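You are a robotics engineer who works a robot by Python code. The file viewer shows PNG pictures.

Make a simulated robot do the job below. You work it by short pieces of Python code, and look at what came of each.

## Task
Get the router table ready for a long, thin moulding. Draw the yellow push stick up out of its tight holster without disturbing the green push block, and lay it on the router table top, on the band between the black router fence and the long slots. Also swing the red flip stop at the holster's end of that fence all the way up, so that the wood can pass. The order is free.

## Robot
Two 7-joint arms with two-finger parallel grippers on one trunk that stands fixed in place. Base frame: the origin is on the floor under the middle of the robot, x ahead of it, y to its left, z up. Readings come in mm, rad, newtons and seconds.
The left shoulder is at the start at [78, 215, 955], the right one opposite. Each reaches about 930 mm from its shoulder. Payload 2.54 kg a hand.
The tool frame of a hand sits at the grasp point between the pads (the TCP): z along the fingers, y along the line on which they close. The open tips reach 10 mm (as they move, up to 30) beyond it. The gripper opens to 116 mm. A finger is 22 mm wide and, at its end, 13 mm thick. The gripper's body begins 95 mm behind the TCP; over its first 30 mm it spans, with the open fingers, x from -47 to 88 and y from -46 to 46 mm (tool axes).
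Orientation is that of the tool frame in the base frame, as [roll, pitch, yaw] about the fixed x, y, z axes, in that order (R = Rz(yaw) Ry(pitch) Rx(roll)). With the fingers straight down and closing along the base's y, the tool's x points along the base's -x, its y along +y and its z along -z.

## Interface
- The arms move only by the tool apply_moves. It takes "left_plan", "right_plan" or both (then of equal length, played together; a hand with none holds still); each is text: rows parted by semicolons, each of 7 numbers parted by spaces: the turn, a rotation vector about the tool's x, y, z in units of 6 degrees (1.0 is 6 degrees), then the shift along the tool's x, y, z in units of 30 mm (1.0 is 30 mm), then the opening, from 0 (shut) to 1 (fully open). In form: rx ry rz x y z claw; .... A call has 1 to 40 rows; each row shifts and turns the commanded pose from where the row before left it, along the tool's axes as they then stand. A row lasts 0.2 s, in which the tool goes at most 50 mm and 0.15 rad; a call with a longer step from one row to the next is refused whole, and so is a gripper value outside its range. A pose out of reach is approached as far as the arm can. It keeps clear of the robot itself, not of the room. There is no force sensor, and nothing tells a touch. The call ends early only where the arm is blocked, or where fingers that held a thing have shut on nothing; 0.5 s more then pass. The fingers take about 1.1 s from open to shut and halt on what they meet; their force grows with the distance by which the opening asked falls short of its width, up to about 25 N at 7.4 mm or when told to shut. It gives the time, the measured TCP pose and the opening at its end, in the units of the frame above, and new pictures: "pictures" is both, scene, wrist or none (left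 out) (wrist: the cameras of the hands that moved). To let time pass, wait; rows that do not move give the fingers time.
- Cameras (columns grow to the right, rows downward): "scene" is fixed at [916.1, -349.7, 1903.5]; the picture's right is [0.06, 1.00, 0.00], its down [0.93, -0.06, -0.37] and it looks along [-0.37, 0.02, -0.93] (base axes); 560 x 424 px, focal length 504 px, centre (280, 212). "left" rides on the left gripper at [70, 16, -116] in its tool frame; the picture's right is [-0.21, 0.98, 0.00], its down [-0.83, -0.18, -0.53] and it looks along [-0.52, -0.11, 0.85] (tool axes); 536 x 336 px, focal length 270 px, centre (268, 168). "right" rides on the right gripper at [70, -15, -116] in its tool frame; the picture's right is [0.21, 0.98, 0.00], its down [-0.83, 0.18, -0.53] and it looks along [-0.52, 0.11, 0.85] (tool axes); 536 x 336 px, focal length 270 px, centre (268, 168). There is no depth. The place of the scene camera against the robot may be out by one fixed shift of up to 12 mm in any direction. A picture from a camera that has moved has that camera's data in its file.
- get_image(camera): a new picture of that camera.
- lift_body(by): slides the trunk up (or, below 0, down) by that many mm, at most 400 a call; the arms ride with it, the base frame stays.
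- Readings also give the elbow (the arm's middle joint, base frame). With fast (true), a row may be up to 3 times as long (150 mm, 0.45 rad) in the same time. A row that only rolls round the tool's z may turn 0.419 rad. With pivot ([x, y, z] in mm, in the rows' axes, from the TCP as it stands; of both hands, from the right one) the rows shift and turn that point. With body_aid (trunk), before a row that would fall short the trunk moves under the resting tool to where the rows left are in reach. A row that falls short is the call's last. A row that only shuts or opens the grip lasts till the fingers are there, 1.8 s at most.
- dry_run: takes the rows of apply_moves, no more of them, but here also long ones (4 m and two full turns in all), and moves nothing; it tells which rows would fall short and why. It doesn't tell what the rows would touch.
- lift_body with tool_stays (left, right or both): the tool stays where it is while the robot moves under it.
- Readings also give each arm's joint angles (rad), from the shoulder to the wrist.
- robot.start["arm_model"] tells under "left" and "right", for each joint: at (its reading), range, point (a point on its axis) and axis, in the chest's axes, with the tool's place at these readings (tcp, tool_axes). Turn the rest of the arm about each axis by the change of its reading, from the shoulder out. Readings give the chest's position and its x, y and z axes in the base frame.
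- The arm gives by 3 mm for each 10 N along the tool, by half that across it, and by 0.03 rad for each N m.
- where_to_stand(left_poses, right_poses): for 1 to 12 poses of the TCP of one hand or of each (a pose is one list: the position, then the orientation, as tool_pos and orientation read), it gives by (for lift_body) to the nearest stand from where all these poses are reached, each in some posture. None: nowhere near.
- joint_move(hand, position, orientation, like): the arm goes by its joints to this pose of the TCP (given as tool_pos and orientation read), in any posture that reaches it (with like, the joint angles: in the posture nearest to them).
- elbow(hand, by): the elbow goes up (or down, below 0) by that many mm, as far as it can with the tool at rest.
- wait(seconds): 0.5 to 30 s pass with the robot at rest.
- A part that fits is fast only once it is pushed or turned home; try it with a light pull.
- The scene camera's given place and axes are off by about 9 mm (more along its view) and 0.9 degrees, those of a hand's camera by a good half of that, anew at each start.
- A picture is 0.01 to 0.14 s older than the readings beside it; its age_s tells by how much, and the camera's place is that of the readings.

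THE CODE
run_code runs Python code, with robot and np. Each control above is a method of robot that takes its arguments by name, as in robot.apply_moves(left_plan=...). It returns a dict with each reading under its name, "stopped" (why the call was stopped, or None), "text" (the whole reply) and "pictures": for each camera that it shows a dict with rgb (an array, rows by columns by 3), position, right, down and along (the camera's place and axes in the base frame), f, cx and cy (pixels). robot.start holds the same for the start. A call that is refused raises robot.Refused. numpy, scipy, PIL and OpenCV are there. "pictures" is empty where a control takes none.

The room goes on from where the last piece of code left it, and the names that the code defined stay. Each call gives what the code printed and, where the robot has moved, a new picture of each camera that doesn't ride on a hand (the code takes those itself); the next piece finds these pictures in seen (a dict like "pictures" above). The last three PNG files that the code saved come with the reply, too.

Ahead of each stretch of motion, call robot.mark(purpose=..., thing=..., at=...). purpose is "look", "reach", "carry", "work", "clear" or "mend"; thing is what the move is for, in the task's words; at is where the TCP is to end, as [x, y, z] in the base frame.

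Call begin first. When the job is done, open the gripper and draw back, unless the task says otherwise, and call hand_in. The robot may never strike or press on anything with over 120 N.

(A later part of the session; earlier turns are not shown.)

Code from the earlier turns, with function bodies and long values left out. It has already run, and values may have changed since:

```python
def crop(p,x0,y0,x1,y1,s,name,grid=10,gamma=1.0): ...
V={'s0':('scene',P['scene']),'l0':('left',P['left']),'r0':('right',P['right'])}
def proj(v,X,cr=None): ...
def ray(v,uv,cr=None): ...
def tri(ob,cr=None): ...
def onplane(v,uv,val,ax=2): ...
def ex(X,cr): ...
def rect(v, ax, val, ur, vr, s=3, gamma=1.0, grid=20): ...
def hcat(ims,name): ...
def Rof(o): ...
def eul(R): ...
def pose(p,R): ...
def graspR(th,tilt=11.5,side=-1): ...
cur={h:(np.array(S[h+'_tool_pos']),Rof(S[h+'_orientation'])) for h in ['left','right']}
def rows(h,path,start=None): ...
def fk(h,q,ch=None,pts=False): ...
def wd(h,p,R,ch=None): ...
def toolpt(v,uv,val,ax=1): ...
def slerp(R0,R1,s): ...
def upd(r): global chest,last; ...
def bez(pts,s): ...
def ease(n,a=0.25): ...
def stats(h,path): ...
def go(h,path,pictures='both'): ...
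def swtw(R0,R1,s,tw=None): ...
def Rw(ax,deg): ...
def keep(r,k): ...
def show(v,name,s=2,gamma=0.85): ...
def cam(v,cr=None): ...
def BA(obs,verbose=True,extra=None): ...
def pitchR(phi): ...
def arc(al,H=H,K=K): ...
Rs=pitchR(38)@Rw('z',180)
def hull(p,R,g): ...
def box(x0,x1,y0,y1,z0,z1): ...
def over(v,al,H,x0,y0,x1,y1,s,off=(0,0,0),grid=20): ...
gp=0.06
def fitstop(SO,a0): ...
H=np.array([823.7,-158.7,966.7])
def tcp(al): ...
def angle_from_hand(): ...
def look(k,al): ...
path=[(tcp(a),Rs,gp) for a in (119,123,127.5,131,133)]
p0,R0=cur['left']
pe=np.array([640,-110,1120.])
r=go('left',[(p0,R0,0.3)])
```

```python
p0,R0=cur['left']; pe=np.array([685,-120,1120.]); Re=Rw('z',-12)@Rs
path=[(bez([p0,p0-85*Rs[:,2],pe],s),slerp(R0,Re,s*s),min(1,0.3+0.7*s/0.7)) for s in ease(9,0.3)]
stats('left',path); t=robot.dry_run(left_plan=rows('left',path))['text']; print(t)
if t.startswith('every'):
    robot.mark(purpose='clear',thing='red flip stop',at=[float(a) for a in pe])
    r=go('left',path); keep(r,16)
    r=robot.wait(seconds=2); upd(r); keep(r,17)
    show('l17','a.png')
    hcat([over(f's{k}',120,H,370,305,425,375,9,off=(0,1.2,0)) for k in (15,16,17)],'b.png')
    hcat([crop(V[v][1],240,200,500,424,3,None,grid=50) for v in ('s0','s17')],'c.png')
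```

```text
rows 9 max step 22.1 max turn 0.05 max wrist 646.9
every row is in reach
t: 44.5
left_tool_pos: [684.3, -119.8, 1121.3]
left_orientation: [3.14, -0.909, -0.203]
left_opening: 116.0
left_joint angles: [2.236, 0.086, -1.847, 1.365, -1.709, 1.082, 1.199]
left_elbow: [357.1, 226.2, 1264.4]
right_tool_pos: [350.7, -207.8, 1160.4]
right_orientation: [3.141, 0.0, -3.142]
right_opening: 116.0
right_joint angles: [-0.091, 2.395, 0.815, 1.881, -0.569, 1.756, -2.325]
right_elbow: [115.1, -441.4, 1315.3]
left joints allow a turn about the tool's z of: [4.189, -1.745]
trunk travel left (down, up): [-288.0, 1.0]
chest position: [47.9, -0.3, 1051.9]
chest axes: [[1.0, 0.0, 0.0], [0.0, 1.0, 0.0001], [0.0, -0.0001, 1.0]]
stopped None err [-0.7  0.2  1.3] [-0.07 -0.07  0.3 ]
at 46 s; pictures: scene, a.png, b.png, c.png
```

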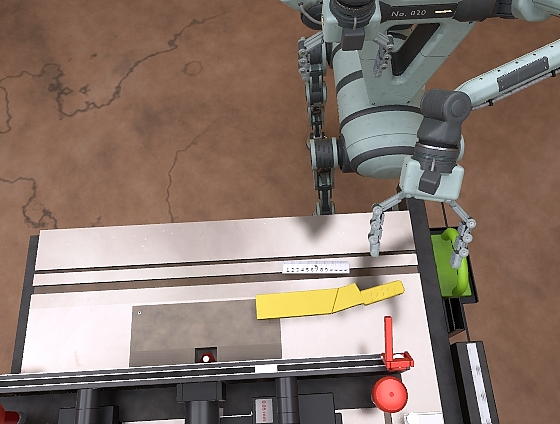

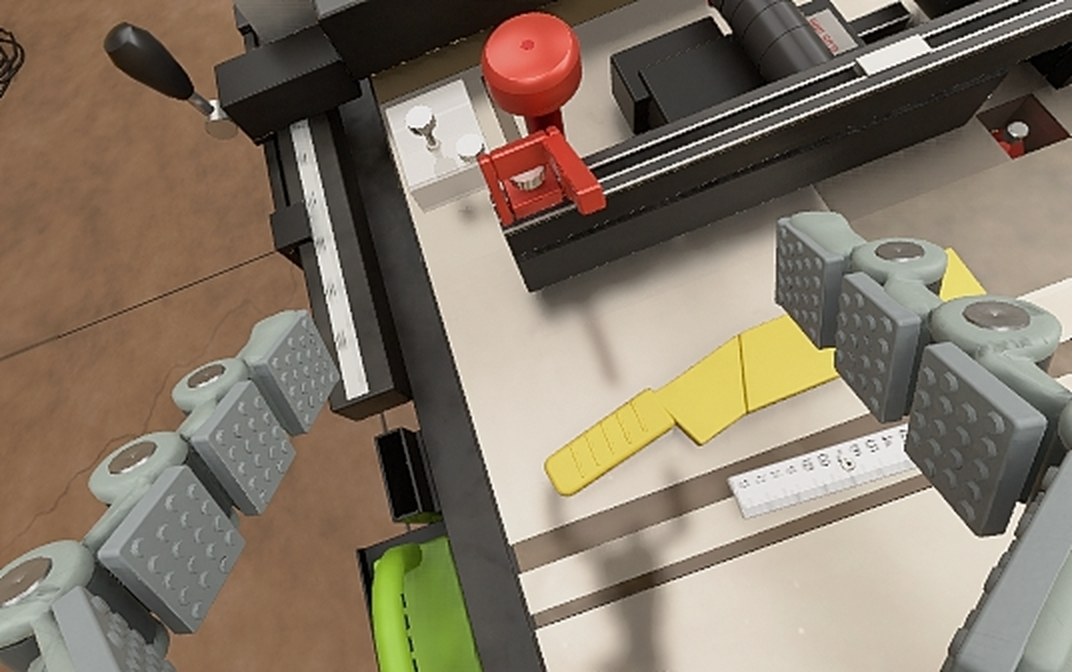

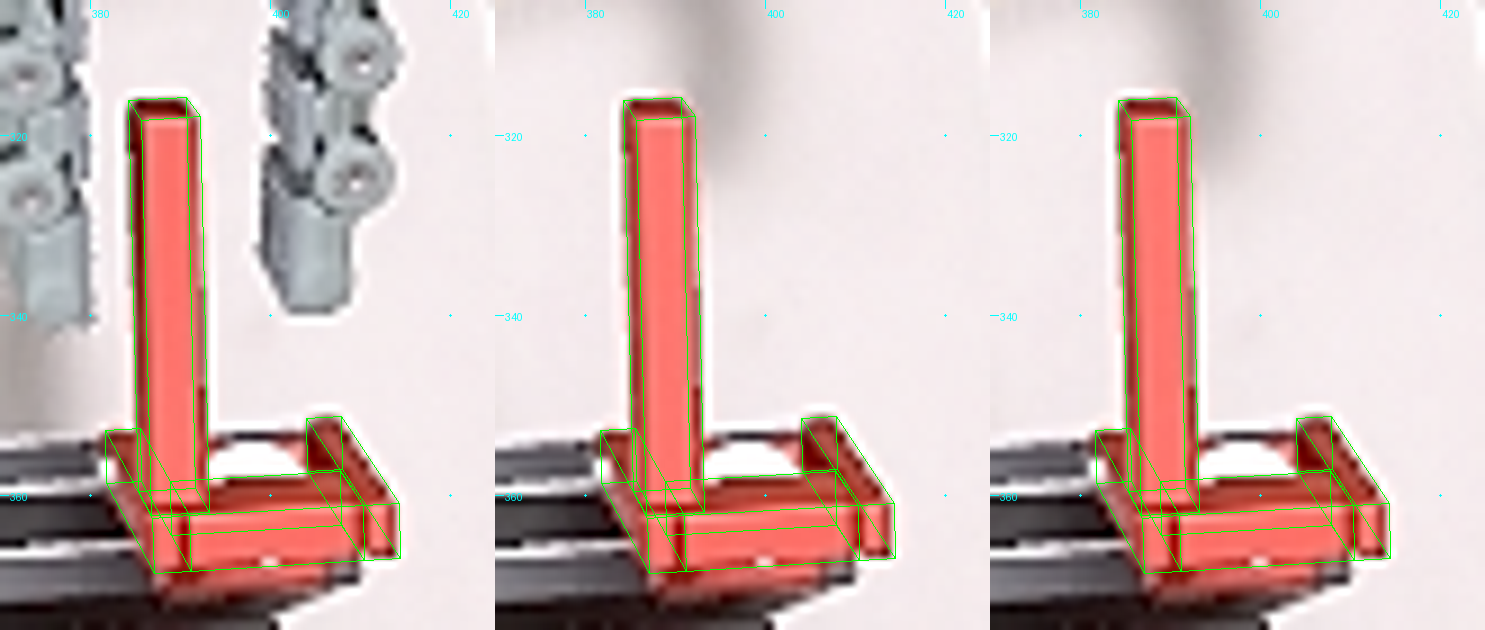

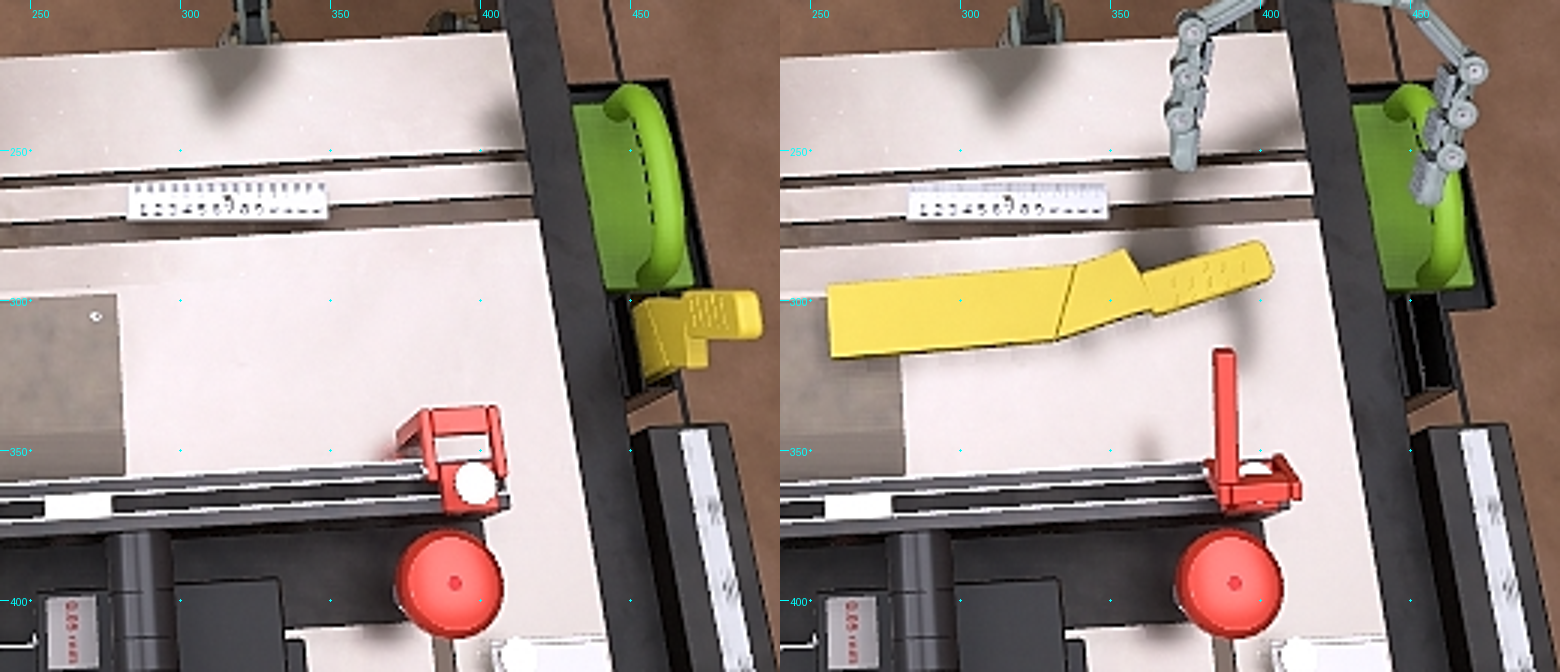

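Request:
hand_in()

```text
Handed in.
```

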